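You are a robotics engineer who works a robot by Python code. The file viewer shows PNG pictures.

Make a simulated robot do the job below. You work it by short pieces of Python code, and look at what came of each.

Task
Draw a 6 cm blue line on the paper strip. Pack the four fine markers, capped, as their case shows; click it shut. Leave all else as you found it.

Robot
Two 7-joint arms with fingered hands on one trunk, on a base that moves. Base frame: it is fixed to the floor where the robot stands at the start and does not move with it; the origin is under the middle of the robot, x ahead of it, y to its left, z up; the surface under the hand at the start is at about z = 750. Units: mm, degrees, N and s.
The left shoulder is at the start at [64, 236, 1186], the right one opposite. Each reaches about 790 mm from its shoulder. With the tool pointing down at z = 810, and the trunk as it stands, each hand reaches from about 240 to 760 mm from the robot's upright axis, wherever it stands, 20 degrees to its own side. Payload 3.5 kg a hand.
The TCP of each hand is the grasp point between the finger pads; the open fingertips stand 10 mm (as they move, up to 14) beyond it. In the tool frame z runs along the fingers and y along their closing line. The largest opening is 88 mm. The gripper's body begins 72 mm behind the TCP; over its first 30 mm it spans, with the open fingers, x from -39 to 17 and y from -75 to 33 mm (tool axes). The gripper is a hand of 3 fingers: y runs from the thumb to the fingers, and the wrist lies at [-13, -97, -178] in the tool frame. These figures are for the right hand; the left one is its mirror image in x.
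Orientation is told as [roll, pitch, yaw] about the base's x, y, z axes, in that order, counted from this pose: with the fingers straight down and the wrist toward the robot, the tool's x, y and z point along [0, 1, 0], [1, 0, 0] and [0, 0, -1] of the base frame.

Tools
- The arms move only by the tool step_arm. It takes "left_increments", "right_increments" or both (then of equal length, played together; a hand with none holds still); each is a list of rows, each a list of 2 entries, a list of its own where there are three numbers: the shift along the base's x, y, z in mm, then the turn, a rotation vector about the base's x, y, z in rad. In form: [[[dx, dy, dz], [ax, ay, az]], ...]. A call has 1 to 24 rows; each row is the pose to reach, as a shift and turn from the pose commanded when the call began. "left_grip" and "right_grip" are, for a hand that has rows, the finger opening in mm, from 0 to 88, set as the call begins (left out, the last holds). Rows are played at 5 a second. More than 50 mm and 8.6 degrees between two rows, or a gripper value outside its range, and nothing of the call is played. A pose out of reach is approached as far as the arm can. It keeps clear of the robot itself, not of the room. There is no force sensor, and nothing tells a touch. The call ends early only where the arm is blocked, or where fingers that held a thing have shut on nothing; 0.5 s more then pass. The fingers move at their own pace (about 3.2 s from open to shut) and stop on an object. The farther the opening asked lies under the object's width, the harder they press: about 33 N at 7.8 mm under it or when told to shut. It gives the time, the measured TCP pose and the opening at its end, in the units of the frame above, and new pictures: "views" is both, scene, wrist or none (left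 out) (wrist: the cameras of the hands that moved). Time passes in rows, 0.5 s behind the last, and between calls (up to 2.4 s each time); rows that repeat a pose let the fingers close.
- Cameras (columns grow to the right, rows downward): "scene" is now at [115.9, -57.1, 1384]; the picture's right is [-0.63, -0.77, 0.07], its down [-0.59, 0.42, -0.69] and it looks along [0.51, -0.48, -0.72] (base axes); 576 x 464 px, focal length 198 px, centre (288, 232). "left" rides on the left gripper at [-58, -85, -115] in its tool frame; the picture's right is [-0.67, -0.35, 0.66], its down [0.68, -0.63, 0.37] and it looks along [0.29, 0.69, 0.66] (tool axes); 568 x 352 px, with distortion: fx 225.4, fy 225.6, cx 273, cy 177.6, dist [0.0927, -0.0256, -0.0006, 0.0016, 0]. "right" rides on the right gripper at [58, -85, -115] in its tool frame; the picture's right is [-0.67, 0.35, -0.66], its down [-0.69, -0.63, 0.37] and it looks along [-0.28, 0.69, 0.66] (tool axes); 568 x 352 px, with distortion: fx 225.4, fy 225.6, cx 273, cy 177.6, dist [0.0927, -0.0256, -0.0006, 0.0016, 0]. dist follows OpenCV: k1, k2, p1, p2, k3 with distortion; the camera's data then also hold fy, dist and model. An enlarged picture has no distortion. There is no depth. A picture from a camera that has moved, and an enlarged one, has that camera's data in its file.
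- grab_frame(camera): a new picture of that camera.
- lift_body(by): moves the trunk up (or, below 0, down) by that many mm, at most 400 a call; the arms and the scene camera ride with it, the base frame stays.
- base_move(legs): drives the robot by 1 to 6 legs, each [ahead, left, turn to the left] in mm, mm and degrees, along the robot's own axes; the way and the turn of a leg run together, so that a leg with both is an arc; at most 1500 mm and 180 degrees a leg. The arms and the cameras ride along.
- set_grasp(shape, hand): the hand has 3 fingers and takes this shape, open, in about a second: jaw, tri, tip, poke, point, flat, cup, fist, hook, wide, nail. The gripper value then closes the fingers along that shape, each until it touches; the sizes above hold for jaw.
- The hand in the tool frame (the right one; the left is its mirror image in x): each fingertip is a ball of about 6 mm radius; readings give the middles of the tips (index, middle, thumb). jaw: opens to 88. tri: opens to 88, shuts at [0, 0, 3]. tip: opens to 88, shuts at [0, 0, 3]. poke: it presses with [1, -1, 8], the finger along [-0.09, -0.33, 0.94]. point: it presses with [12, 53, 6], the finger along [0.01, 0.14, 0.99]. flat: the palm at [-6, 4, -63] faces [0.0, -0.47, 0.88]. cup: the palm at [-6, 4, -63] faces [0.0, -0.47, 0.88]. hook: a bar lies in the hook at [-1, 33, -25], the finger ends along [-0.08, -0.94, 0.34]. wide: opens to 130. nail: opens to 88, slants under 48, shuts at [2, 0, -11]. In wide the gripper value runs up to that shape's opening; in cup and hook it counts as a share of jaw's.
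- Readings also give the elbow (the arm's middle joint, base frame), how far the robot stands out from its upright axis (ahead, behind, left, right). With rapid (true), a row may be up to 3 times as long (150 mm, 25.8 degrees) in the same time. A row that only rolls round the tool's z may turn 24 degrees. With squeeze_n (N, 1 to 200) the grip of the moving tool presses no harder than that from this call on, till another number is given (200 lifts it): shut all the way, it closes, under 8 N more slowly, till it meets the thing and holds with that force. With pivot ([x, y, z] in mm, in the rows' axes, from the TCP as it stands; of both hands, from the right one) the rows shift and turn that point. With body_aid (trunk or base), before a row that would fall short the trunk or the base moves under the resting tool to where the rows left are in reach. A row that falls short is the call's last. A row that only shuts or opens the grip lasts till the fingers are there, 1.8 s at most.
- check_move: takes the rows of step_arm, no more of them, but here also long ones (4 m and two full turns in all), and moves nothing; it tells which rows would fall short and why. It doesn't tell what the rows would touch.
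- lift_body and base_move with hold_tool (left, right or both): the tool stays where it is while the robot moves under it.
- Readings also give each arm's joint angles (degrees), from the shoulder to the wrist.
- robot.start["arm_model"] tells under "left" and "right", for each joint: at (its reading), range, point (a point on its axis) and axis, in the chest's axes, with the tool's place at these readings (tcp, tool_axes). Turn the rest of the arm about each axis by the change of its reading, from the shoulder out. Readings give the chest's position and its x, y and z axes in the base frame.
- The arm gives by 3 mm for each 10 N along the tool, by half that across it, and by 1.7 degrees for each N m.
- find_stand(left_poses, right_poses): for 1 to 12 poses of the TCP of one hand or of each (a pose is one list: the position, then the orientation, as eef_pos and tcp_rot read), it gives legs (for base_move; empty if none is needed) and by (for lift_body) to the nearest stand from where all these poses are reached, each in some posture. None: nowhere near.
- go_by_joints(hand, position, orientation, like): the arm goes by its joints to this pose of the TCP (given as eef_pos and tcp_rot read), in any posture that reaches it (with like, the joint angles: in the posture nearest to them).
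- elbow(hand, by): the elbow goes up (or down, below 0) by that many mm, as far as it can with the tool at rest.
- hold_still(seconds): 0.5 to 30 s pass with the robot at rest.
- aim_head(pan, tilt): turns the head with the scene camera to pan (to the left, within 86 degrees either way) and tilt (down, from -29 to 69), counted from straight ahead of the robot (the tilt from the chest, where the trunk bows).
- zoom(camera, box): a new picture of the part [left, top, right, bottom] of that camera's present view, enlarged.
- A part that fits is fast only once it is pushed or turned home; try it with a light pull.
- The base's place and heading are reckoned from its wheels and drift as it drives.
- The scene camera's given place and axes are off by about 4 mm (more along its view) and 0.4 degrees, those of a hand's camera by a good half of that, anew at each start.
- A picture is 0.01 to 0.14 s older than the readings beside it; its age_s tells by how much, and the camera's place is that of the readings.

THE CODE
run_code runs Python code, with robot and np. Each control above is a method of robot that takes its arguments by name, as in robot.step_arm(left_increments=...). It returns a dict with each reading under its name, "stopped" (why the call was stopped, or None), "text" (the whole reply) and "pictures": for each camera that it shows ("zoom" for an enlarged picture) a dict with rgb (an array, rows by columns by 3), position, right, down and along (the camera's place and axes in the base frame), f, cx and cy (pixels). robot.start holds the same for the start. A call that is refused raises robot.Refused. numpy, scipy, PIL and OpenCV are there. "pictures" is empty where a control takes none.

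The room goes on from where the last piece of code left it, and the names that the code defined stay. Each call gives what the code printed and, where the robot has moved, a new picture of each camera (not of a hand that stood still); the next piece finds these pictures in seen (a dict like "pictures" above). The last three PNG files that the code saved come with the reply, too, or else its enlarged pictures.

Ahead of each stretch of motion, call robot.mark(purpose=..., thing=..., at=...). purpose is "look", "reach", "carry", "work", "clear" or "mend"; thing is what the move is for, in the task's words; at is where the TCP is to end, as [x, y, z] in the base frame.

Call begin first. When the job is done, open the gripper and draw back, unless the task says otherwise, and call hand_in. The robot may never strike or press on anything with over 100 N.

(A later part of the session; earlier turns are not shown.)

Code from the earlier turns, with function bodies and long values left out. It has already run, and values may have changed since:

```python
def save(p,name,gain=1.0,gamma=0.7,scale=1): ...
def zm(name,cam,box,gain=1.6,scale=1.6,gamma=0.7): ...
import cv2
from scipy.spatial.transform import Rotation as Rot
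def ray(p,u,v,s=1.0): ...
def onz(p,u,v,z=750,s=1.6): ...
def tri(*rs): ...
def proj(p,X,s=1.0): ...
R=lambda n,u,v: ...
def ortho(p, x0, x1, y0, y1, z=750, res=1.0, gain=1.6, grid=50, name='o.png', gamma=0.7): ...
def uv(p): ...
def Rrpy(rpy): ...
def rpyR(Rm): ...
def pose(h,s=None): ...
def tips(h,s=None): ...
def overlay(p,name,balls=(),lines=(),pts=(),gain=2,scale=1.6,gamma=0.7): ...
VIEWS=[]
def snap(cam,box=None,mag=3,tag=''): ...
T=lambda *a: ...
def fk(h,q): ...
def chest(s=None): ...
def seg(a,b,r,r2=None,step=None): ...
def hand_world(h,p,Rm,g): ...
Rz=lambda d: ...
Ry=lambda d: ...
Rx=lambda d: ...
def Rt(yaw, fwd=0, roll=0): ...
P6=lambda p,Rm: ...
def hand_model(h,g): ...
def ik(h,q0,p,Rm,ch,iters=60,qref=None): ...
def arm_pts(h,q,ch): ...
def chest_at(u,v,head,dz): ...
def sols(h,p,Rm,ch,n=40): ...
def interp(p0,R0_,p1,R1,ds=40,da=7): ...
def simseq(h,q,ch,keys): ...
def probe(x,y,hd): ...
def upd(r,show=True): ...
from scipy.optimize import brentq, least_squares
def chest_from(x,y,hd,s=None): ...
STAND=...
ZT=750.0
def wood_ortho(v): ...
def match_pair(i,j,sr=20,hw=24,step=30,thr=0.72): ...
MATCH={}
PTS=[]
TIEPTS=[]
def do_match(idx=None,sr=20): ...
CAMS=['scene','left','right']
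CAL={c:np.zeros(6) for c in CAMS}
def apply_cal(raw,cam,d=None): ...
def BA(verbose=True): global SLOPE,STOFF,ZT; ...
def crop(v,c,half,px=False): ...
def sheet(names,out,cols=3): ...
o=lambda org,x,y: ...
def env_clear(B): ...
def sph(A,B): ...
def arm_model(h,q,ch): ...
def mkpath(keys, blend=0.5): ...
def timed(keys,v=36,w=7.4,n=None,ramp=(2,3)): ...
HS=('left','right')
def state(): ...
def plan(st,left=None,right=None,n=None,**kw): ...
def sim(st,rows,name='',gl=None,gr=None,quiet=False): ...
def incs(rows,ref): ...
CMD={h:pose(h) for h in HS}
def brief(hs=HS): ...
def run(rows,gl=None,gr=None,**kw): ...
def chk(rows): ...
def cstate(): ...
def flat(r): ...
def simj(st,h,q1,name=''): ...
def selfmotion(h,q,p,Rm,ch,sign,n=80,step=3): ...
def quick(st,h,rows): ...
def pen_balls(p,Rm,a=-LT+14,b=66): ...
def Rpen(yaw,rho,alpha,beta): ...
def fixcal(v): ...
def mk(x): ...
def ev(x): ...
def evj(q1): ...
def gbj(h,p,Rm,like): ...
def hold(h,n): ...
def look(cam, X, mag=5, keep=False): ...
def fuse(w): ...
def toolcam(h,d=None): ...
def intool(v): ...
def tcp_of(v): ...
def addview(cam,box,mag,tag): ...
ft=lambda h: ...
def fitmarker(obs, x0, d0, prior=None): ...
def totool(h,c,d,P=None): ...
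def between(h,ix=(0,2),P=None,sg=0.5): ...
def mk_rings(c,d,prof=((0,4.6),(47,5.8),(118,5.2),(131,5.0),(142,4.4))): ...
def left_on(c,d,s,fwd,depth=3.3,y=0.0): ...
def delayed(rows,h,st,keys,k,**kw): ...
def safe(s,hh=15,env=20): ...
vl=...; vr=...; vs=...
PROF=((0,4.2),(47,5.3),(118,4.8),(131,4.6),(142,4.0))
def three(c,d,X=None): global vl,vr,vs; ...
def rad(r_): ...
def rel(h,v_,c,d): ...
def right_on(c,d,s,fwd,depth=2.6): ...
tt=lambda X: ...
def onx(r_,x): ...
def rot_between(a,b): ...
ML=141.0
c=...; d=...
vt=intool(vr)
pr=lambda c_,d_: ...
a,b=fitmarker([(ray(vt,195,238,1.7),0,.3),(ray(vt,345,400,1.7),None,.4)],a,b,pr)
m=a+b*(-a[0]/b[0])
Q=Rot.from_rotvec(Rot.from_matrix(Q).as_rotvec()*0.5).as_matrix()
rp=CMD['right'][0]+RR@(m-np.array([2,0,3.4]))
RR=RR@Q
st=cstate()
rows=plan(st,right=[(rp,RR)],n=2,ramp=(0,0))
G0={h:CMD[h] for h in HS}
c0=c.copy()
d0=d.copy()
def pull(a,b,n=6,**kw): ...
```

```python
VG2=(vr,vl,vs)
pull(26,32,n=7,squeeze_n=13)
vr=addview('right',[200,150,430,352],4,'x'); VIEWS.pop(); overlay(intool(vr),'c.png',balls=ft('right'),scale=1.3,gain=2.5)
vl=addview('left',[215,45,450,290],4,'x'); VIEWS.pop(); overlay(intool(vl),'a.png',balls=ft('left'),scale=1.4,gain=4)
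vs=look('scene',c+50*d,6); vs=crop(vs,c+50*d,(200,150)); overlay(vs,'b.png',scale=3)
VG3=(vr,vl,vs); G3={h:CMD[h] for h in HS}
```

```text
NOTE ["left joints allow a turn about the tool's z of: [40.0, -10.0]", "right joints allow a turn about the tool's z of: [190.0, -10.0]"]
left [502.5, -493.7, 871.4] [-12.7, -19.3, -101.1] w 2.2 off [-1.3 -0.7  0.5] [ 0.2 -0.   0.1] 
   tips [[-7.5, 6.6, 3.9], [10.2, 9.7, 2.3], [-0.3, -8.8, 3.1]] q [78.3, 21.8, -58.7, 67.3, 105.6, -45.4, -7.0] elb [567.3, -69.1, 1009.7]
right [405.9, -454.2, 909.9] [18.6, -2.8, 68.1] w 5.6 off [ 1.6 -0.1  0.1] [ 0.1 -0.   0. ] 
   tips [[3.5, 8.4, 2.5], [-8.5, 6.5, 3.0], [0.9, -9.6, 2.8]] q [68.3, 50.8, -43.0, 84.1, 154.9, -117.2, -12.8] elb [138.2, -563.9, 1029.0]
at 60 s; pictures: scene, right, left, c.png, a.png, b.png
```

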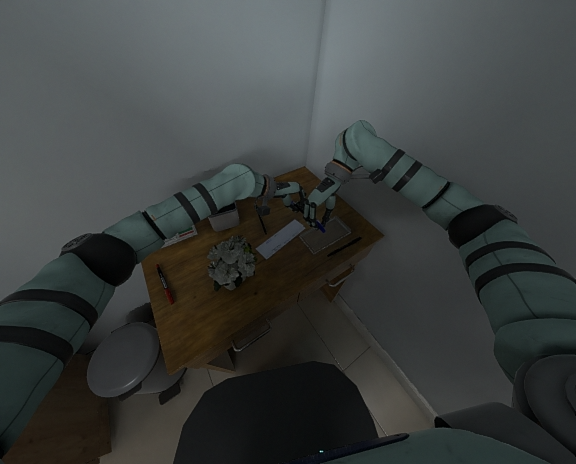

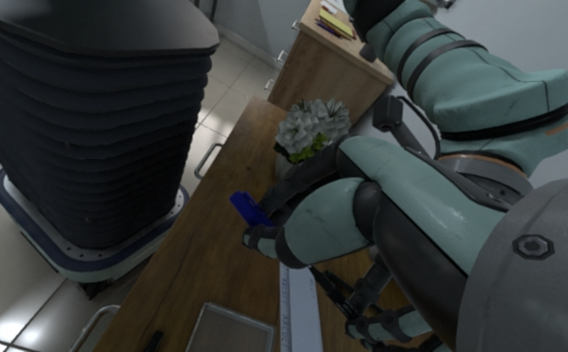

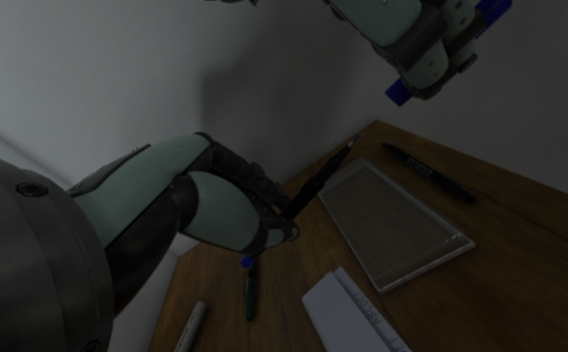

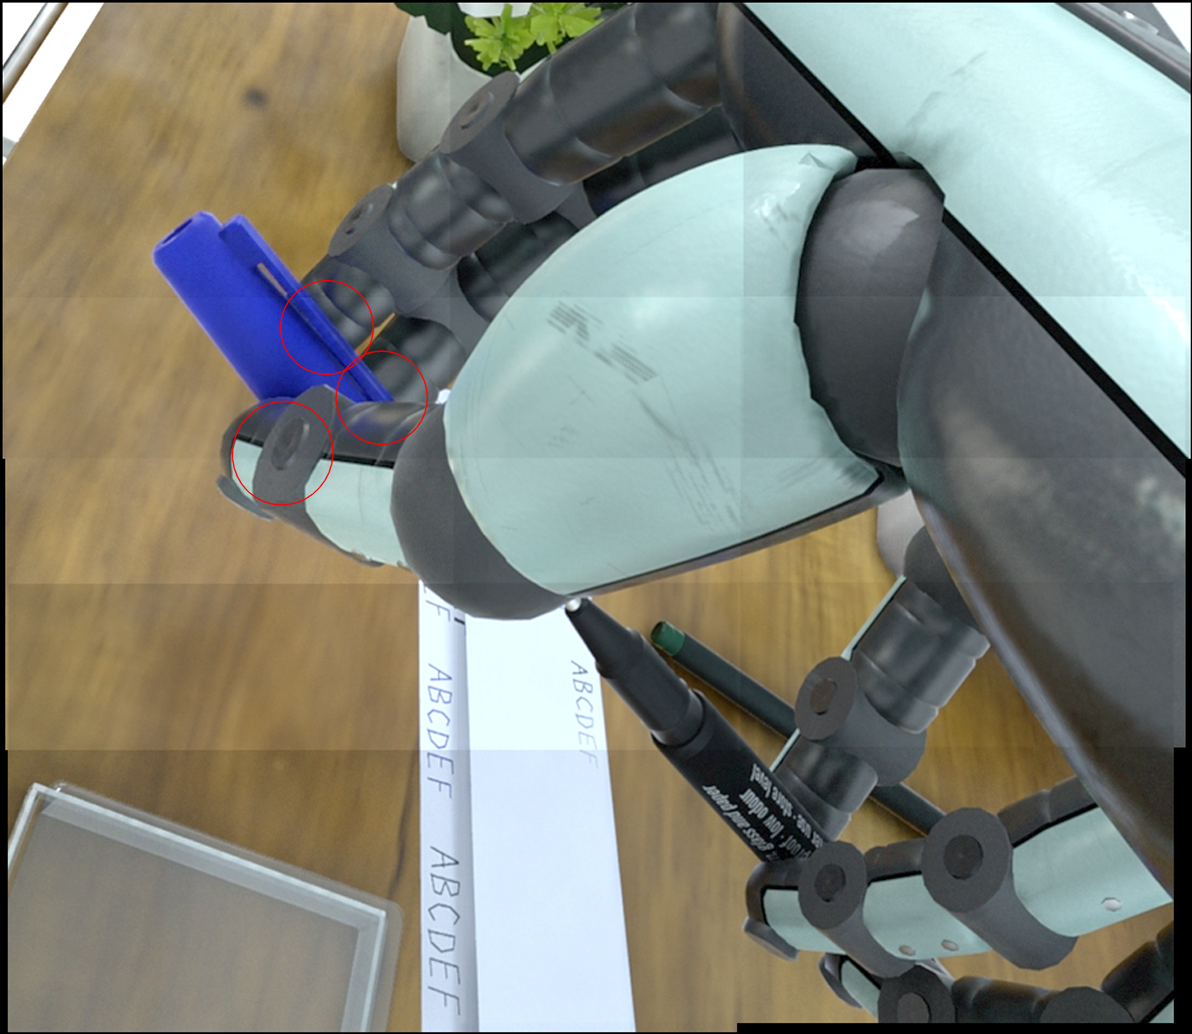

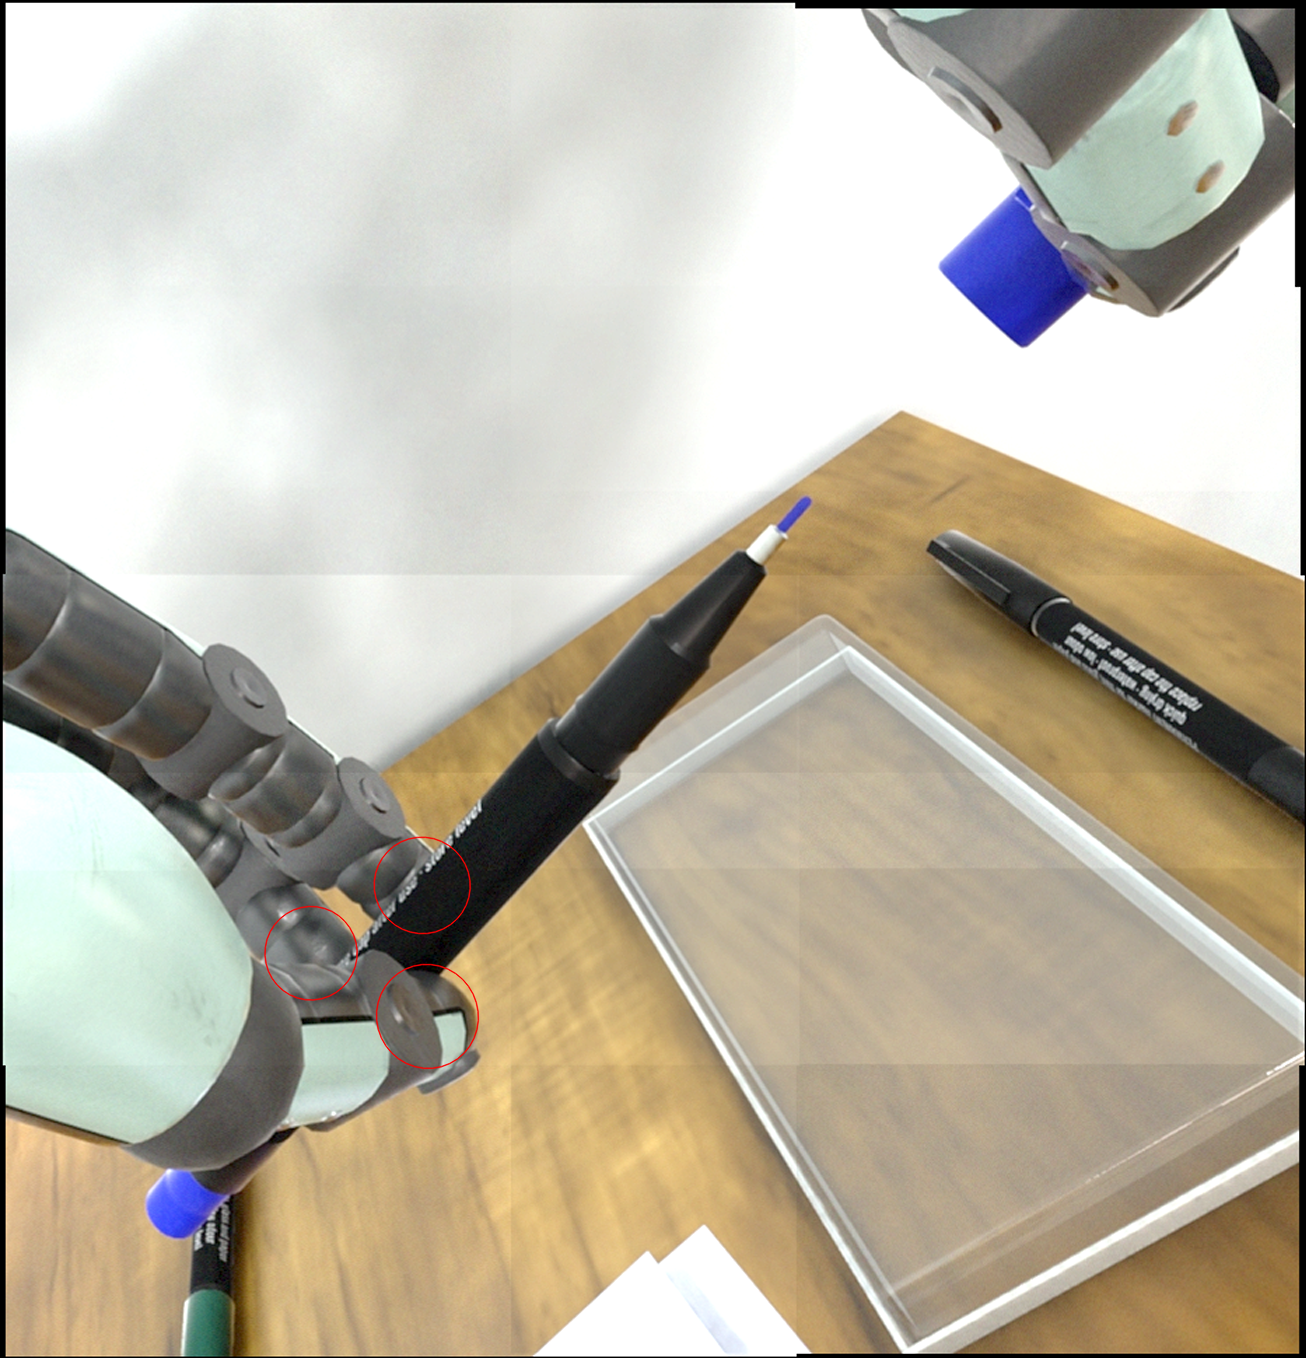

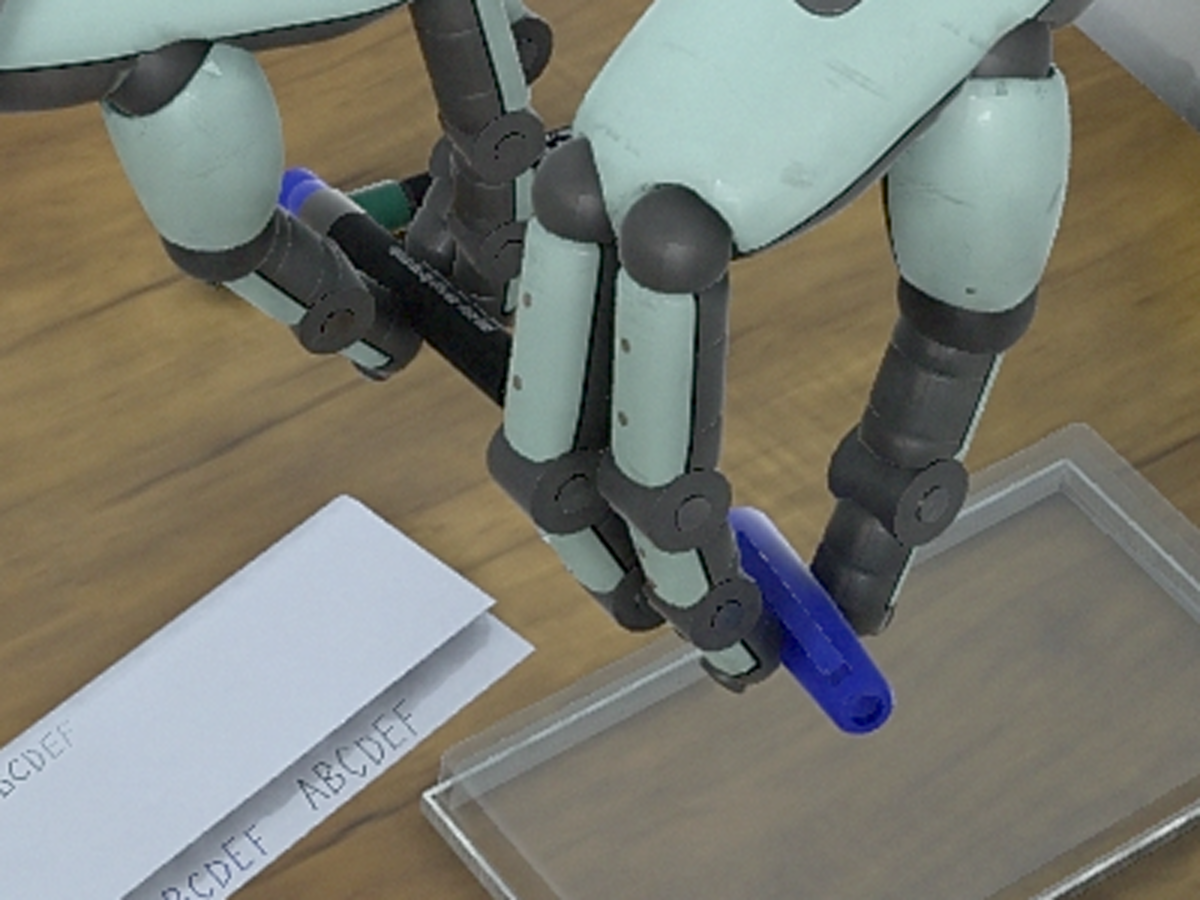

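```python
cb,db=fitmarker([(ray(vl,172,1212,1.4),ML,.5),(ray(vl,585,748,1.4),47.3,.5),(ray(vl,808,499,1.4),None,.3),(ray(vr,575,606,1.3),None,.5),(ray(vr,682,722,1.3),47.3,.6),(ray(vr,790,835,1.3),None,.7),(ray(vs,299,190,3),ML,.7),(ray(vs,480,352,3),None,.7)],c0+26*d0,d0)
def s_of(r_,c,d): return float(((tri(r_,(c,d))[0]-c)@d).round(1))
print('s nib, sleeve, cone',[s_of(ray(vl,*p,1.4),cb,db) for p in [(809,498),(757,559),(680,640),(585,748),(172,1212)]])
aB,bB=rel('left',vl,cb,db)
vt=intool(vl); aB,bB=fitmarker([(ray(vt,172,1212,1.4),ML,.3),(ray(vt,585,748,1.4),47.3,.3),(ray(vt,808,499,1.4),None,.1)],aB,bB,lambda c_,d_,a=aB,b=bB:np.r_[(c_+60*d_-a-60*b)/1.0,(d_-b)/0.015])
SN=s_of(ray(vt,809,498,1.4),aB,bB); nibT=aB+SN*bB; print('nib in left tool',nibT,bB*100,SN)
cc,dc=fitmarker([(ray(vl,981,306,1.4),47,.5),(ray(vl,1054,240,1.4),None,.7),(ray(vr,180,235,1.3),0,.5),(ray(vr,278,360,1.3),None,.5),(ray(vs,868,708,3),0,.7),(ray(vs,748,535,3),47,1)],c0-32*d0,d0)
aC,bC=rel('right',vr,cc,dc); print('angle',np.degrees(np.arccos(dc@db)))
def pen_pose(X,yaw,rho,alpha):
    Rm=Rt(yaw,rho,alpha)@rot_between(bB,np.array([1.,0,0])); return np.array(X,float)-Rm@nibT,Rm
st=cstate(); ch=st['ch']
holds={k:hand_world('right',np.array([524,-516,ZT+11]),Rt(*k),8) for k in [(30,0),(30,15),(50,0),(50,15),(70,0),(70,15),(50,10,15)]}
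for alpha in (42,48):
 for yaw in (-35,-50,-65):
  for rho in (-10,0,10):
    p0,Rd=pen_pose([528,-455,ZT],yaw,rho,alpha); p1=p0+[1.5,60,0]
    H0=hand_world('left',p0,Rd,6); H1=np.r_[hand_world('left',p1,Rd,6),np.array(seg(p1+Rd@(aB+30*bB),p1+Rd@(aB+141*bB),5))]
    q,e=ik('left',[102,6,-105,66,94,-112,101],p1,Rd,ch); q0_,e0=ik('left',q,p0,Rd,ch)
    ec=env_clear(H1)
    print(alpha,yaw,rho,'e',round(e),round(e0),round(q0_[3]),'plant',round(ec['plant']),'desk',round(ec['desk']),'hh',[round(sph(H0,B)) for B in holds.values()],'arm',round(arm_pts('left',q,ch)[1][2]),round(env_clear(arm_model('left',q,ch))['plant']))
```

```text
fit resid 1.02
s nib, sleeve, cone [13.4, 20.8, 31.7, 47.3, 141.2]
left [-82.7  -7.  -17.7] [97.3  6.4 22.1] [(78.8, array([-1.5,  8.5,  4.2])), (95.9, array([-0.4, 10.5, -1.2])), (84.7, array([-0. , -7.2,  2.1]))]
fit resid 0.21
nib in left tool [-69.7  -6.1 -14.8] [97.4  6.3 21.9] 13.4
fit resid 0.73
right [26.8  3.3  2.5] [-98.  -19.6   1.5] [(21.8, array([-1.9,  9.4, -0.3])), (33.9, array([-2. ,  9.9,  0. ])), (27.9, array([ 1.5, -7.4, -0.1]))]
angle 9.095172887101361
42 -35 -10 e 0 43 6 plant 27 desk 44 hh [-34, -1, -8, 11, -5, 11, 15] arm 1046 52
42 -35 0 e 0 53 20 plant 27 desk 45 hh [-20, 6, 3, 15, -1, 17, 18] arm 1060 50
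42 -35 10 e 0 0 30 plant 27 desk 33 hh [0, 19, 6, 19, 5, 20, 23] arm 1069 43
42 -50 -10 e 0 21 23 plant 39 desk 44 hh [-14, 7, -7, 9, -9, 9, 8] arm 1065 46
42 -50 0 e 0 0 40 plant 35 desk 45 hh [1, 11, -1, 12, -4, 14, 13] arm 1076 39
42 -50 10 e 0 0 54 plant 16 desk 33 hh [9, 16, 4, 16, 3, 17, 20] arm 1083 28
42 -65 -10 e 0 0 41 plant 42 desk 44 hh [-10, 1, -12, 2, -15, 2, 2] arm 1077 37
42 -65 0 e 0 0 57 plant 20 desk 45 hh [-2, 6, -6, 7, -6, 9, 10] arm 1087 23
42 -65 10 e 0 0 68 plant -2 desk 33 hh [6, 14, 2, 14, 1, 15, 16] arm 1092 7
48 -35 -10 e 0 63 24 plant 28 desk 45 hh [-44, -16, -25, 2, -13, 2, 6] arm 1021 57
48 -35 0 e 0 20 14 plant 28 desk 36 hh [-32, -10, -5, 6, -9, 8, 11] arm 1046 52
48 -35 10 e 0 4 16 plant 28 desk 25 hh [-11, 7, -1, 11, -1, 11, 16] arm 1058 47
48 -50 -10 e 0 63 19 plant 43 desk 45 hh [-26, -1, -14, 0, -17, 1, 2] arm 1054 50
48 -50 0 e 0 0 28 plant 42 desk 36 hh [-6, 4, -8, 4, -10, 6, 8] arm 1068 43
48 -50 10 e 0 0 48 plant 25 desk 25 hh [5, 10, -1, 9, -3, 10, 16] arm 1077 33
48 -65 -10 e 0 0 34 plant 46 desk 45 hh [-13, -5, -16, -5, -20, -3, -2] arm 1072 40
48 -65 0 e 0 0 53 plant 25 desk 36 hh [-5, 2, -10, 1, -11, 3, 7] arm 1083 29
48 -65 10 e 0 0 65 plant 5 desk 25 hh [3, 10, -2, 9, -3, 10, 12] arm 1088 14
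at 60 s; pictures: none, as the robot has not moved
```

```python
X0=np.array([527,-450,ZT]); ldir=np.array([0.0245,1,0]); ldir/=np.linalg.norm(ldir)
pd0,Rd=pen_pose(X0,-48,3,42)
Rh=Rt(62,18); thumbT=np.array([0.5,-9.6,2.6]); ph=np.array([521,-521,ZT+7.2])-Rh@thumbT
st=cstate()
rows=plan(st,left=[(np.array([545,-440,890]),pen_pose(X0,-80,10,8)[1]),(pd0+[0,8,55],Rd),(pd0+[0,0,16],Rd)],right=[(np.array([425,-500,850]),Rt(64,12,8)),(ph+[-10,-5,45],Rh),(ph+[0,0,14],Rh)],w=7)
s1=sim(st,rows,'topaper',3,6)
s2=sim(s1,plan(s1,left=[(pd0,Rd)],right=[(ph,Rh)]),'touch'); s3=sim(s2,plan(s2,left=[(pd0+62*ldir,Rd)]),'draw')
def penB(P): return np.array(seg(P[0]+P[1]@nibT,P[0]+P[1]@(aB+141*bB),5))
print('pen vs right hand',[round(sph(penB(a),hand_world('right',*b,6))) for a,b in zip(rows['left'],rows['right'])],'pen env',min(min(env_clear(np.r_[penB(a),[[500,-450,1000,10]]]).values()) for a in rows['left']))
if chk(rows) and safe(s1,12):
    robot.mark(purpose='carry',thing='blue fine marker to the paper strip, right hand to steady the strip',at=[float(x) for x in pd0])
    run(rows)
    n0=len(VIEWS)
    vl=addview('left',[215,45,568,352],3,'draw'); vr=addview('right',[0,100,430,352],3,'hold'); vs=addview('scene',[240,180,360,290],6,'draw')
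    overlay(intool(vl),'a.png',balls=ft('left'),pts=[nibT],scale=1.3,gain=4); overlay(intool(vr),'c.png',balls=ft('right'),lines=mk_rings(aC,bC,PROF[:2]),scale=1.1,gain=2.5); overlay(vs,'b.png',scale=2)
```

```text
== topaper: 17 rows, hand-hand 18
  left err 0.1 dq 18 q [  90.   -5.  -89.   49.   64. -121.   94.] elb [ 460. -169. 1017.] {'plant': 40, 'desk': 58}
  right err 0.1 dq 7 q [  69.   25.  -27.   28.  133. -105.  -66.] elb [ 238. -490.  981.] {'rwall': 56, 'desk': 40}
== touch: 2 rows, hand-hand 17
  left err 0.2 dq 2 q [  88.   -7.  -91.   46.   62. -117.   93.] elb [ 451. -170. 1009.] {'plant': 33, 'desk': 42}
  right err 0.1 dq 4 q [  72.   23.  -27.   19.  132. -105.  -71.] elb [ 252. -481.  988.] {'rwall': 62, 'desk': 26}
== draw: 4 rows, hand-hand 27
  left err 0.0 dq 11 q [  83.    7.  -88.   73.   70. -138.  109.] elb [ 515. -125.  997.] {'plant': 4, 'holder': 76, 'desk': 42}
pen vs right hand [19, 13, 5, 0, 0, 6, 13, 15, 17, 20, 23, 28, 33, 36, 38, 40, 41] pen env 65.98972697038725
every row is in reach
NOTE ["left joints allow a turn about the tool's z of: [80.0, -10.0]", "right joints allow a turn about the tool's z of: [60.0, 0.0]"]
left [566.6, -416.6, 814.4] [54.5, -5.0, -47.3] w 1.5 off [-0.4 -0.6 -0. ] [-0.1  0.   0.3] 
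   tips [[-7.5, 6.6, 3.9], [9.9, 8.1, 3.0], [-0.7, -8.7, 2.5]] q [88.3, -3.9, -87.0, 50.9, 62.6, -123.2, 94.5] elb [461.0, -168.3, 1016.7]
right [525.1, -514.4, 777.8] [0.1, -17.9, 62.1] w 5.5 off [-0.3 -0.5  1.3] [-0.   0.1  0.1] 
   tips [[5.6, 7.8, 3.4], [-10.1, 8.3, 2.8], [-1.0, -10.0, 2.9]] q [67.8, 25.7, -26.0, 31.7, 131.2, -105.4, -63.2] elb [226.7, -490.7, 975.8]
at 64 s; pictures: scene, right, left, a.png, c.png, b.png
```

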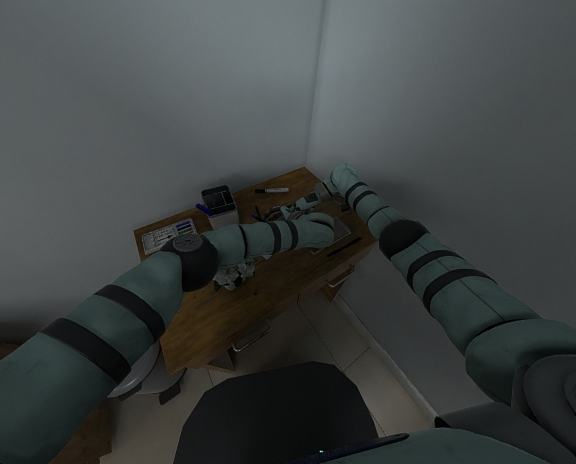

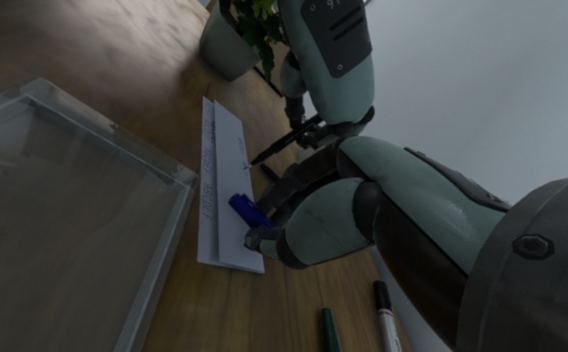

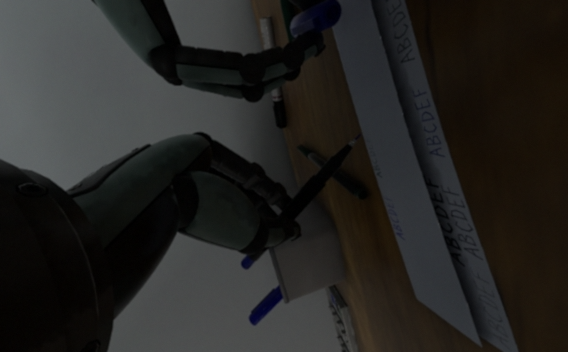

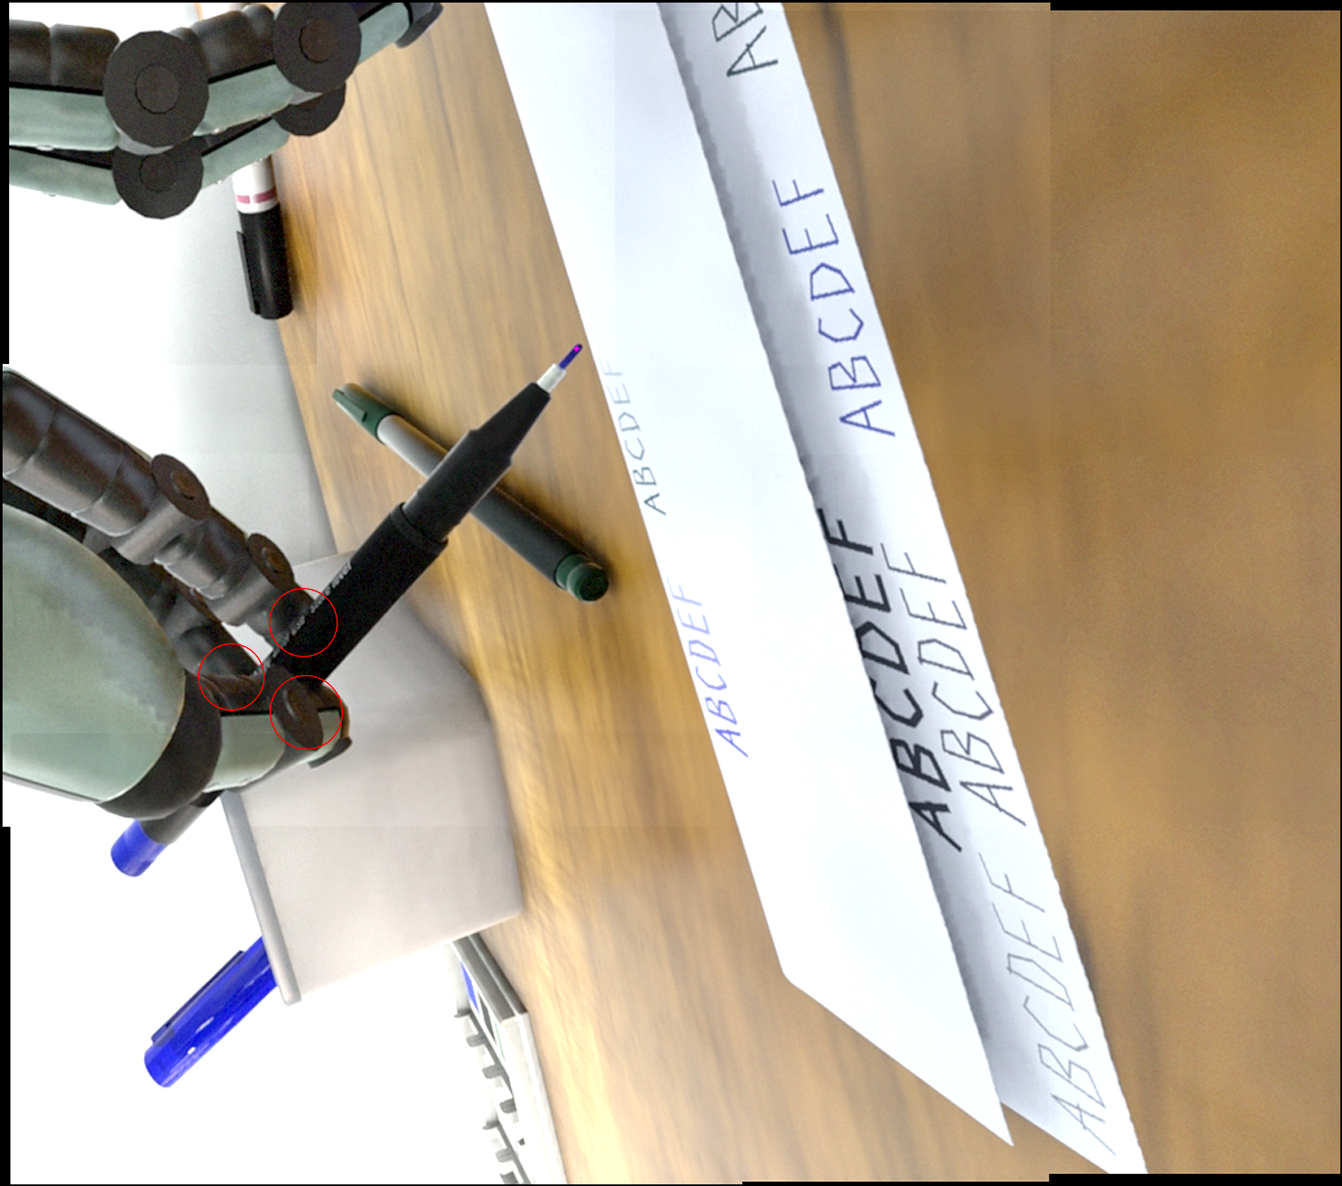

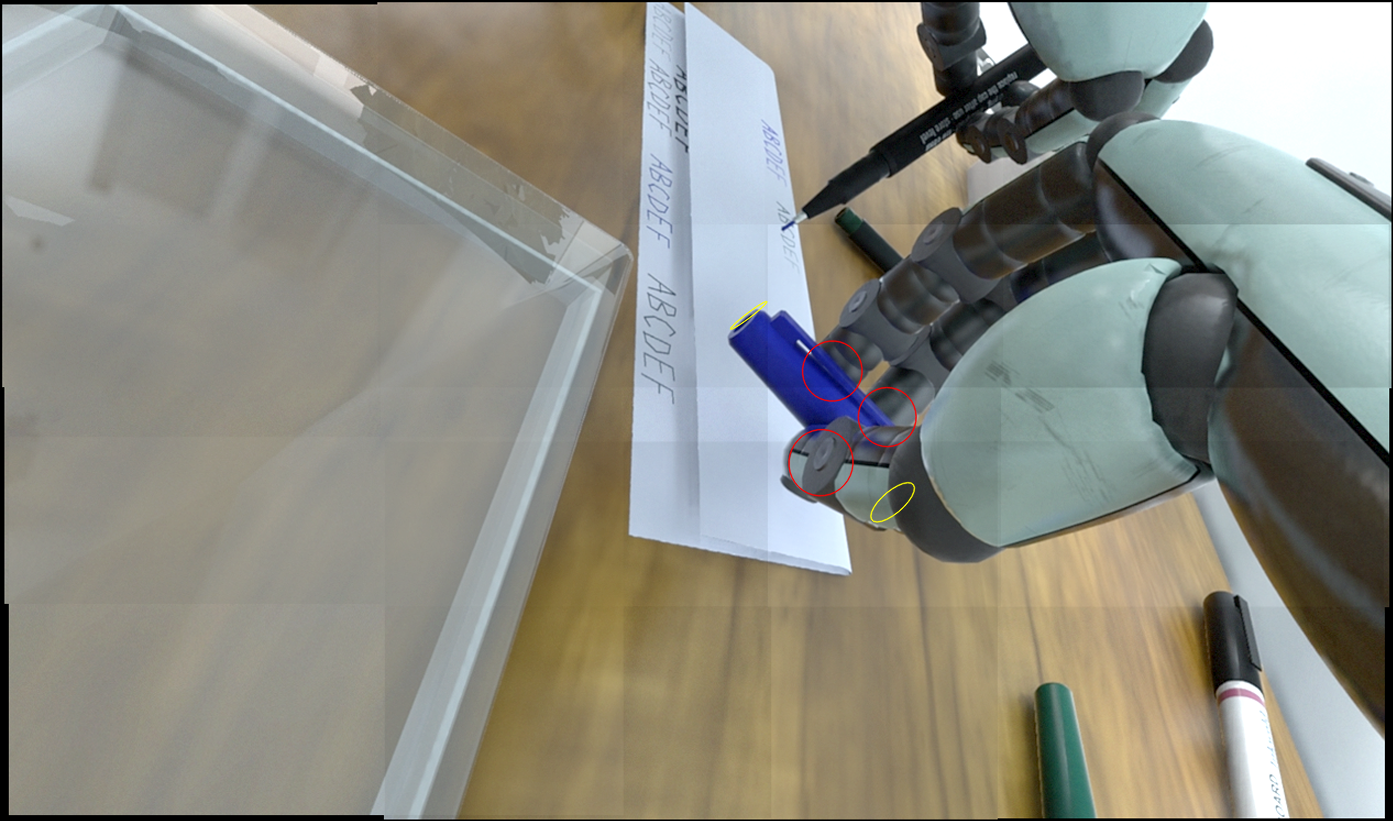

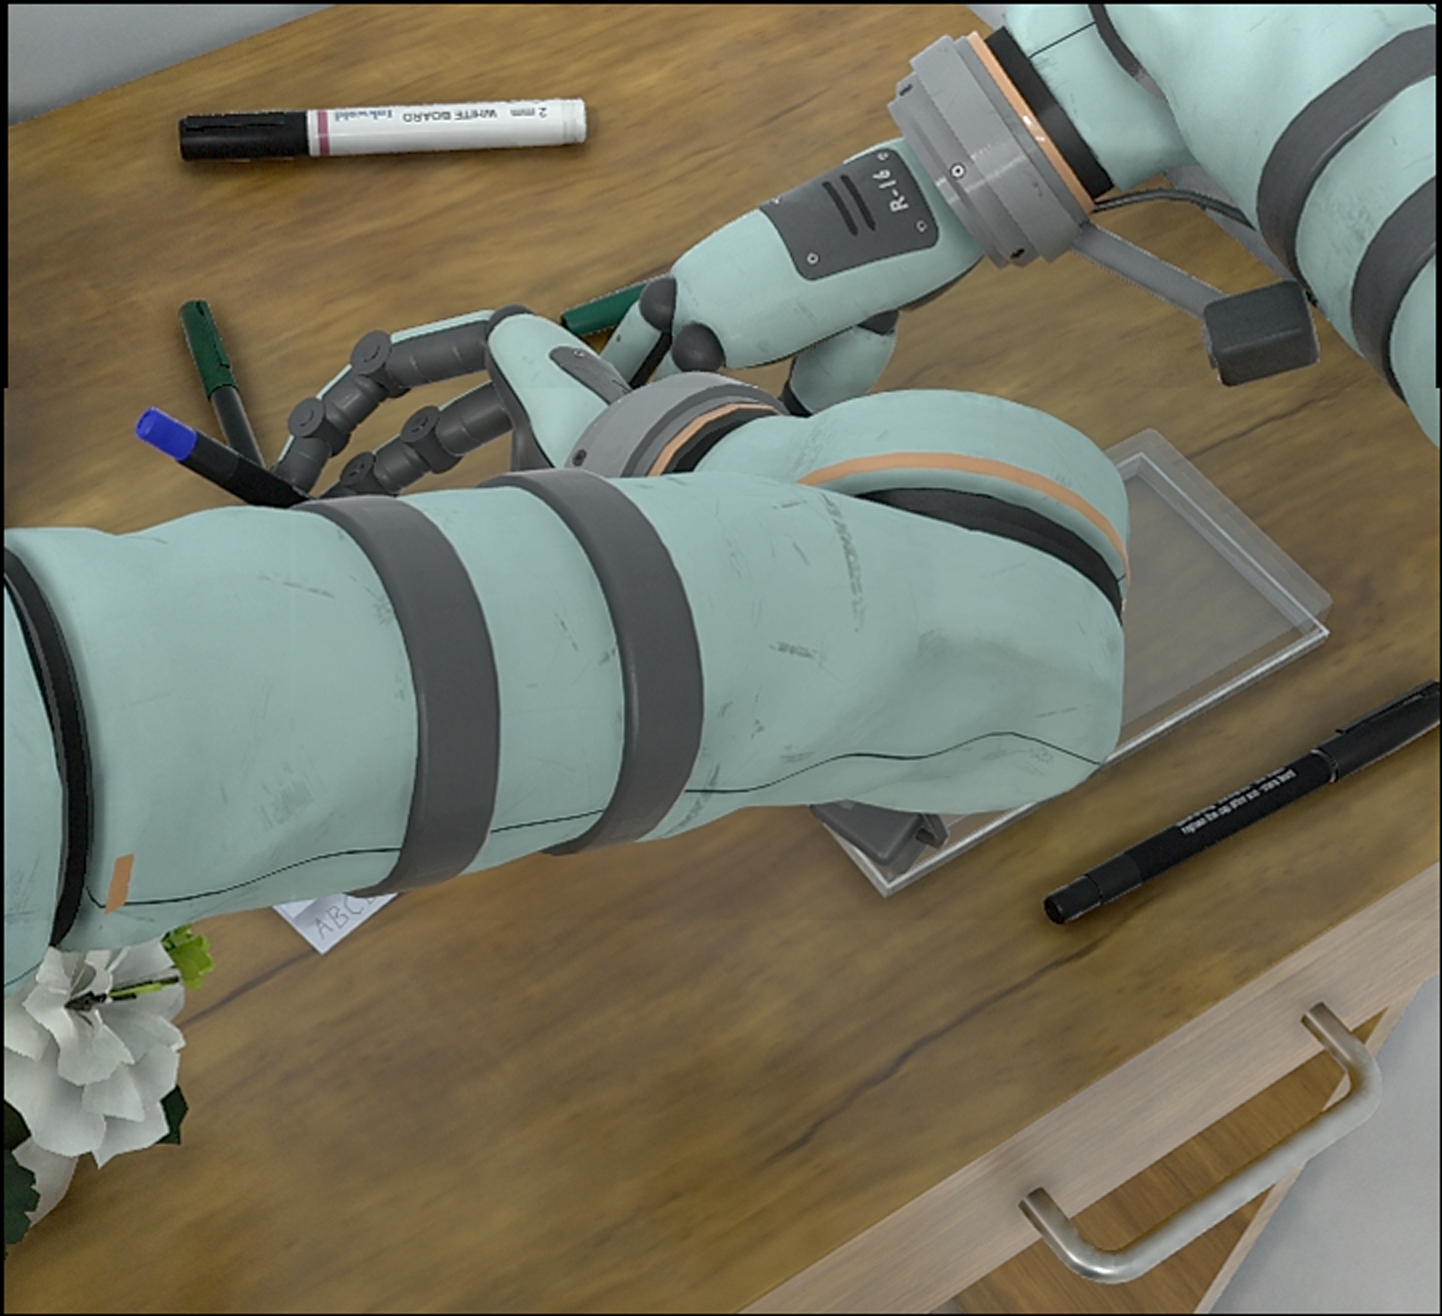

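```python
def BA(verbose=True):
    global ZT,STOFF,SLOPE
    nv=len(VIEWS); st=sorted({v['stand'] for v in VIEWS}-{STAND})
    sg=np.r_[[3,3,5,.35,.35,.35],[2,2,3,.22,.22,.22]*2,[5,.001,.001],[6,6,1]*len(st),np.concatenate([[.6,.6,.6,.1,.1,.06] if v['cam']=='scene' else [.6,.6,.6,.1,.1,.1] for v in VIEWS])]
    def cams(x):
        x=x*sg; out=[]
        for i,v in enumerate(VIEWS):
            k=CAMS.index(v['cam']); o=21+3*len(st)+6*i
            p,Rc=apply_cal(v['raw'],v['cam'],x[6*k:6*k+6]+x[o:o+6]); pl,Rl=p,Rc
            if v['stand']!=STAND:
                s=x[21+3*st.index(v['stand']):][:3]; Rs=cv2.Rodrigues(np.array([0,0,np.radians(s[2])]))[0]; c0=np.array([500,-400,0]); p=Rs@(p-c0)+c0+np.r_[s[:2],0]; Rc=Rs@Rc
            out.append((p,Rc,pl,Rl))
        return out,x
    def dirs(v,px): return np.c_[(px[:,0]-v['cx'])/v['f'],(px[:,1]-v['cy'])/v['f'],np.ones(len(px))]
    I=np.concatenate([[i]*len(m[0]) for (i,j),m in MATCH.items()]); J=np.concatenate([[j]*len(m[0]) for (i,j),m in MATCH.items()])
    DA=np.concatenate([dirs(VIEWS[i],m[0]) for (i,j),m in MATCH.items()]); DB=np.concatenate([dirs(VIEWS[j],m[1]) for (i,j),m in MATCH.items()]); W=np.concatenate([m[2] for m in MATCH.values()])
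    own=[]; oth=[]
    for i,px,X,s in PTS:
        v=VIEWS[i]; d=dirs(v,np.array([px]))[0]; d/=np.linalg.norm(d)
        if v['cam']!='scene' and np.linalg.norm(X-pose(v['cam'],v['S'])[0])<60:
            p,Rm=pose(v['cam'],v['S']); own.append((v['cam'],d,Rm.T@(X-p),s))
        else: oth.append((i,d,X,s))
    def res(x):
        C,xx=cams(x); n=np.array([-xx[19],-xx[20],1]); d0=n@np.array([550,-450,750+xx[18]])
        CP=np.array([c[0] for c in C]); CR=np.array([c[1] for c in C])
        def bp(I,D):
            d=np.einsum('nij,nj->ni',CR[I],D); return (CP[I]+d*((d0-CP[I]@n)/(d@n))[:,None])[:,:2]
        e=np.einsum('nij,nj->ni',W,bp(I,DA)-bp(J,DB)); m=(e**2).sum(1,keepdims=True)+1e-9
        r=[(0.5*e*np.sqrt(np.log1p(m/ROB**2)*ROB**2/m)).ravel()]
        for i,d,X,s in oth: r.append(np.cross(C[i][3].T@(X-C[i][2]),d)/s)
        for h,d,X,s in own:
            k=CAMS.index(h); p,Rc=toolcam(h,xx[6*k:6*k+6]); r.append(np.cross(Rc.T@(X-p),d)/s)
        for obs,s in TIEPTS:
            rs=[]
            for i,px in obs:
                d=C[i][1]@dirs(VIEWS[i],np.array([px],float))[0]; rs.append((C[i][0],d/np.linalg.norm(d)))
            X=tri(*rs)[0]; r+=[np.cross(X-o,d)/s for o,d in rs]
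        return np.concatenate(r+[x])
    x=np.zeros(len(sg))
    for ROB in (20,1.5):
        sol=least_squares(res,x,max_nfev=12); x=sol.x
    C,xx=cams(x); sd=np.sqrt(np.diag(np.linalg.inv(sol.jac.T@sol.jac)))*sg
    for k,c in enumerate(CAMS):
        CAL[c]=xx[6*k:6*k+6]
        if verbose: print(c,np.array2string(CAL[c],precision=2),np.array2string(sd[6*k:6*k+6],precision=2))
    ZT=750+xx[18]; SLOPE=xx[19:21]
    STOFF={s:xx[21+3*k:24+3*k] for k,s in enumerate(st)}
    print('ZT',round(ZT,2),'+-',round(sd[18],2),'slope permille',xx[19:21]*1000,'stands',STOFF,'rms',np.sqrt((sol.fun**2).mean()).round(2),'view noise rms',np.sqrt((x[21+3*len(st):]**2).mean()).round(2),'matches/view',np.bincount(np.r_[I,J],minlength=nv)[-6:])
    for v,(p,Rc,_,_) in zip(VIEWS,C): v.update(position=p,right=Rc[:,0],down=Rc[:,1],along=Rc[:,2])
do_match(idx=range(n0,len(VIEWS)),sr=8); BA()
N,e=T((vl,581/1.3,345/1.3),(vr,782/1.1,231/1.1)); print('nib',N,e,'expected',X0+[0,0,16])
Pl=tcp_of(vl); Pr=tcp_of(vr); print('left true-cmd',Pl[0]-CMD['left'][0],'right',Pr[0]-CMD['right'][0],'nibT',Pl[1].T@(N-Pl[0]),nibT)
print('leaf FL',T((vl,1013/1.3,1145/1.3),(vr,685/1.1,2/1.1)),'A',T((vl,895/1.3,434/1.3),(vr,651/1.1,152/1.1)))
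st=cstate(); L=selfmotion('left',st['q']['left'],*st['P']['left'],st['ch'],1,24,3)
for q in L[::4]:
    s=dict(st); s['q']=dict(st['q'],left=q); s=sim(s,plan(s,left=[(pd0,Rd)]),quiet=True); s=sim(s,plan(s,left=[(pd0+64*ldir,Rd)]),quiet=True); print(arm_pts('left',q,st['ch'])[1],s['mins']['left']['plant'].round(0),s['q']['left'].round(0))
robot.mark(purpose='carry',thing='left elbow up, clear of the plant',at=[float(x) for x in CMD['left'][0]])
upd(robot.elbow(hand='left',by=55),False); brief()
```

```text
scene [-2.41  3.54 -1.75 -0.28  0.03  0.01] [0.53 0.5  0.69 0.05 0.06 0.06]
left [ 0.59  0.47 -3.06 -0.09 -0.14 -0.11] [0.34 0.31 0.47 0.06 0.05 0.06]
right [ 0.11 -2.07  4.37  0.01 -0.12  0.1 ] [0.34 0.33 0.51 0.07 0.06 0.07]
ZT 749.78 +- 0.42 slope permille [0.3 0.1] stands {0: array([-1.4, -2.9, -0.4])} rms 0.3 view noise rms 0.4 matches/view [126  32 127  40   0 336]
nib [ 530.  -451.9  763.5] [0.0, 0.0] expected [ 527.  -450.   765.8]
left true-cmd [-0.5 -0.2  0.4] right [-1.  -0.1  0.8] nibT [-71.3  -3.  -11.7] [-69.7  -6.1 -14.8]
leaf FL (array([ 512.7, -346.9,  752.7]), [0.1, 0.1]) A (array([ 499.9, -430. ,  750. ]), [0.3, 0.3])
[ 458.9 -168.4 1017.5] 3.0 [  83.    8.  -88.   73.   69. -139.  110.]
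[ 457.3 -174.4 1033.1] 14.0 [  90.    7.  -98.   73.   78. -133.  114.]
[ 452.8 -180.6 1048.3] 23.0 [  97.    6. -107.   73.   84. -125.  115.]
[ 445.5 -186.8 1062.5] 23.0 [ 104.    3. -115.   73.   90. -117.  116.]
[ 435.6 -192.6 1075. ] 23.0 [ 109.   -0. -123.   72.   95. -109.  115.]
[ 423.7 -198.  1085.5] 23.0 [ 114.   -4. -131.   72.   99. -100.  115.]
left [566.5, -417.0, 814.0] [54.6, -5.1, -47.4] w 1.6 off [-0.5 -1.  -0.4] [-0.1 -0.1  0.2] 
   tips [[-7.5, 6.6, 3.9], [9.9, 8.1, 3.0], [-0.7, -8.7, 2.5]] q [103.4, -6.8, -114.0, 50.7, 87.8, -109.1, 99.7] elb [443.7, -189.2, 1070.0]
right [525.1, -514.4, 777.8] [0.2, -18.0, 62.1] w 6.4 off [-0.3 -0.5  1.3] [0.1 0.2 0.2] 
   tips [[5.1, 8.9, 3.2], [-9.9, 7.3, 2.6], [0.6, -9.4, 2.3]] q [67.8, 25.8, -26.0, 31.9, 131.3, -105.4, -63.0] elb [229.6, -491.8, 977.9]
at 65 s; pictures: scene
```

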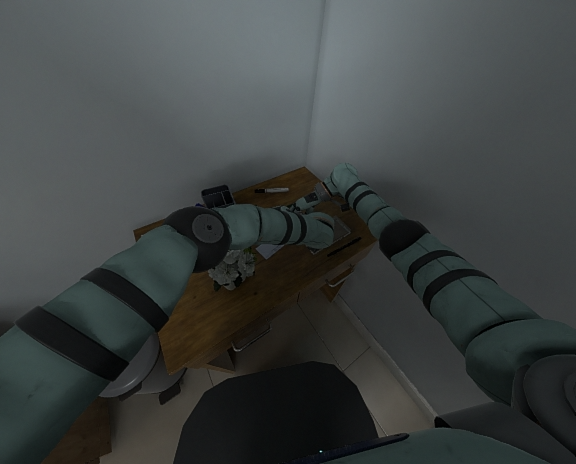

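```python
nibT=Pl[1].T@(N-Pl[0]); NL=CMD['left'][0].copy(); N0=N.copy()
def nibpose(X): return (NL+np.array(X,float)-N0,Rd)
Rh=Rt(59,18,-4); ph=np.array([522,-521,755.4])-Rh@thumbT
X0=np.array([529,-453,ZT])
st=cstate(); rows=plan(st,left=[nibpose(X0+[0,0,5])],right=[(ph,Rh)],n=6,ramp=(1,3)); s1=sim(st,rows,'touch')
def drawpics():
    global vl,vr
    vl=addview('left',[335,60,430,260],5,'x'); VIEWS.pop(); vr=addview('right',[190,110,290,280],5,'x'); VIEWS.pop()
    overlay(intool(vl),'a.png',pts=[nibT],scale=1.3,gain=2.8,gamma=0.9); overlay(intool(vr),'c.png',lines=mk_rings(aC,bC,PROF[:1]),scale=1.5,gain=2,gamma=0.8)
if chk(rows) and safe(s1,8):
    robot.mark(purpose='work',thing='steady the paper strip, nib to the paper',at=[float(x) for x in rows['left'][-1][0]])
    run(rows); drawpics()
```

```text
== touch: 6 rows, hand-hand 18
  left err 0.1 dq 2 q [ 101.   -9. -115.   46.   86. -107.   97.] elb [ 438. -189. 1057.] {'plant': 63, 'desk': 49}
  right err 0.2 dq 3 q [ 63.  27. -25.  37. 127. -97. -67.] elb [ 213. -493.  956.] {'rwall': 62, 'desk': 24}
every row is in reach
NOTE ["left joints allow a turn about the tool's z of: [80.0, -10.0]", "right joints allow a turn about the tool's z of: [50.0, -10.0]"]
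left [565.3, -417.6, 805.4] [54.4, -5.0, -47.4] w 1.5 off [-0.6 -0.4 -0.3] [-0.1  0.1  0.2] 
   tips [[-6.5, 7.0, 4.4], [9.9, 8.1, 3.0], [-0.2, -9.0, 3.1]] q [96.9, -6.0, -104.3, 48.8, 78.0, -114.2, 98.1] elb [449.7, -178.5, 1044.1]
right [524.6, -512.7, 763.3] [-4.2, -18.2, 60.4] w 6.3 off [-1.8  1.2  2.4] [ 0.2 -0.1  0.1] 
   tips [[5.1, 8.9, 3.2], [-9.3, 8.1, 4.0], [0.6, -9.4, 2.3]] q [61.9, 27.5, -25.0, 41.3, 127.4, -97.1, -65.2] elb [204.2, -498.5, 950.8]
at 67 s; pictures: scene, right, left, a.png, c.png
```

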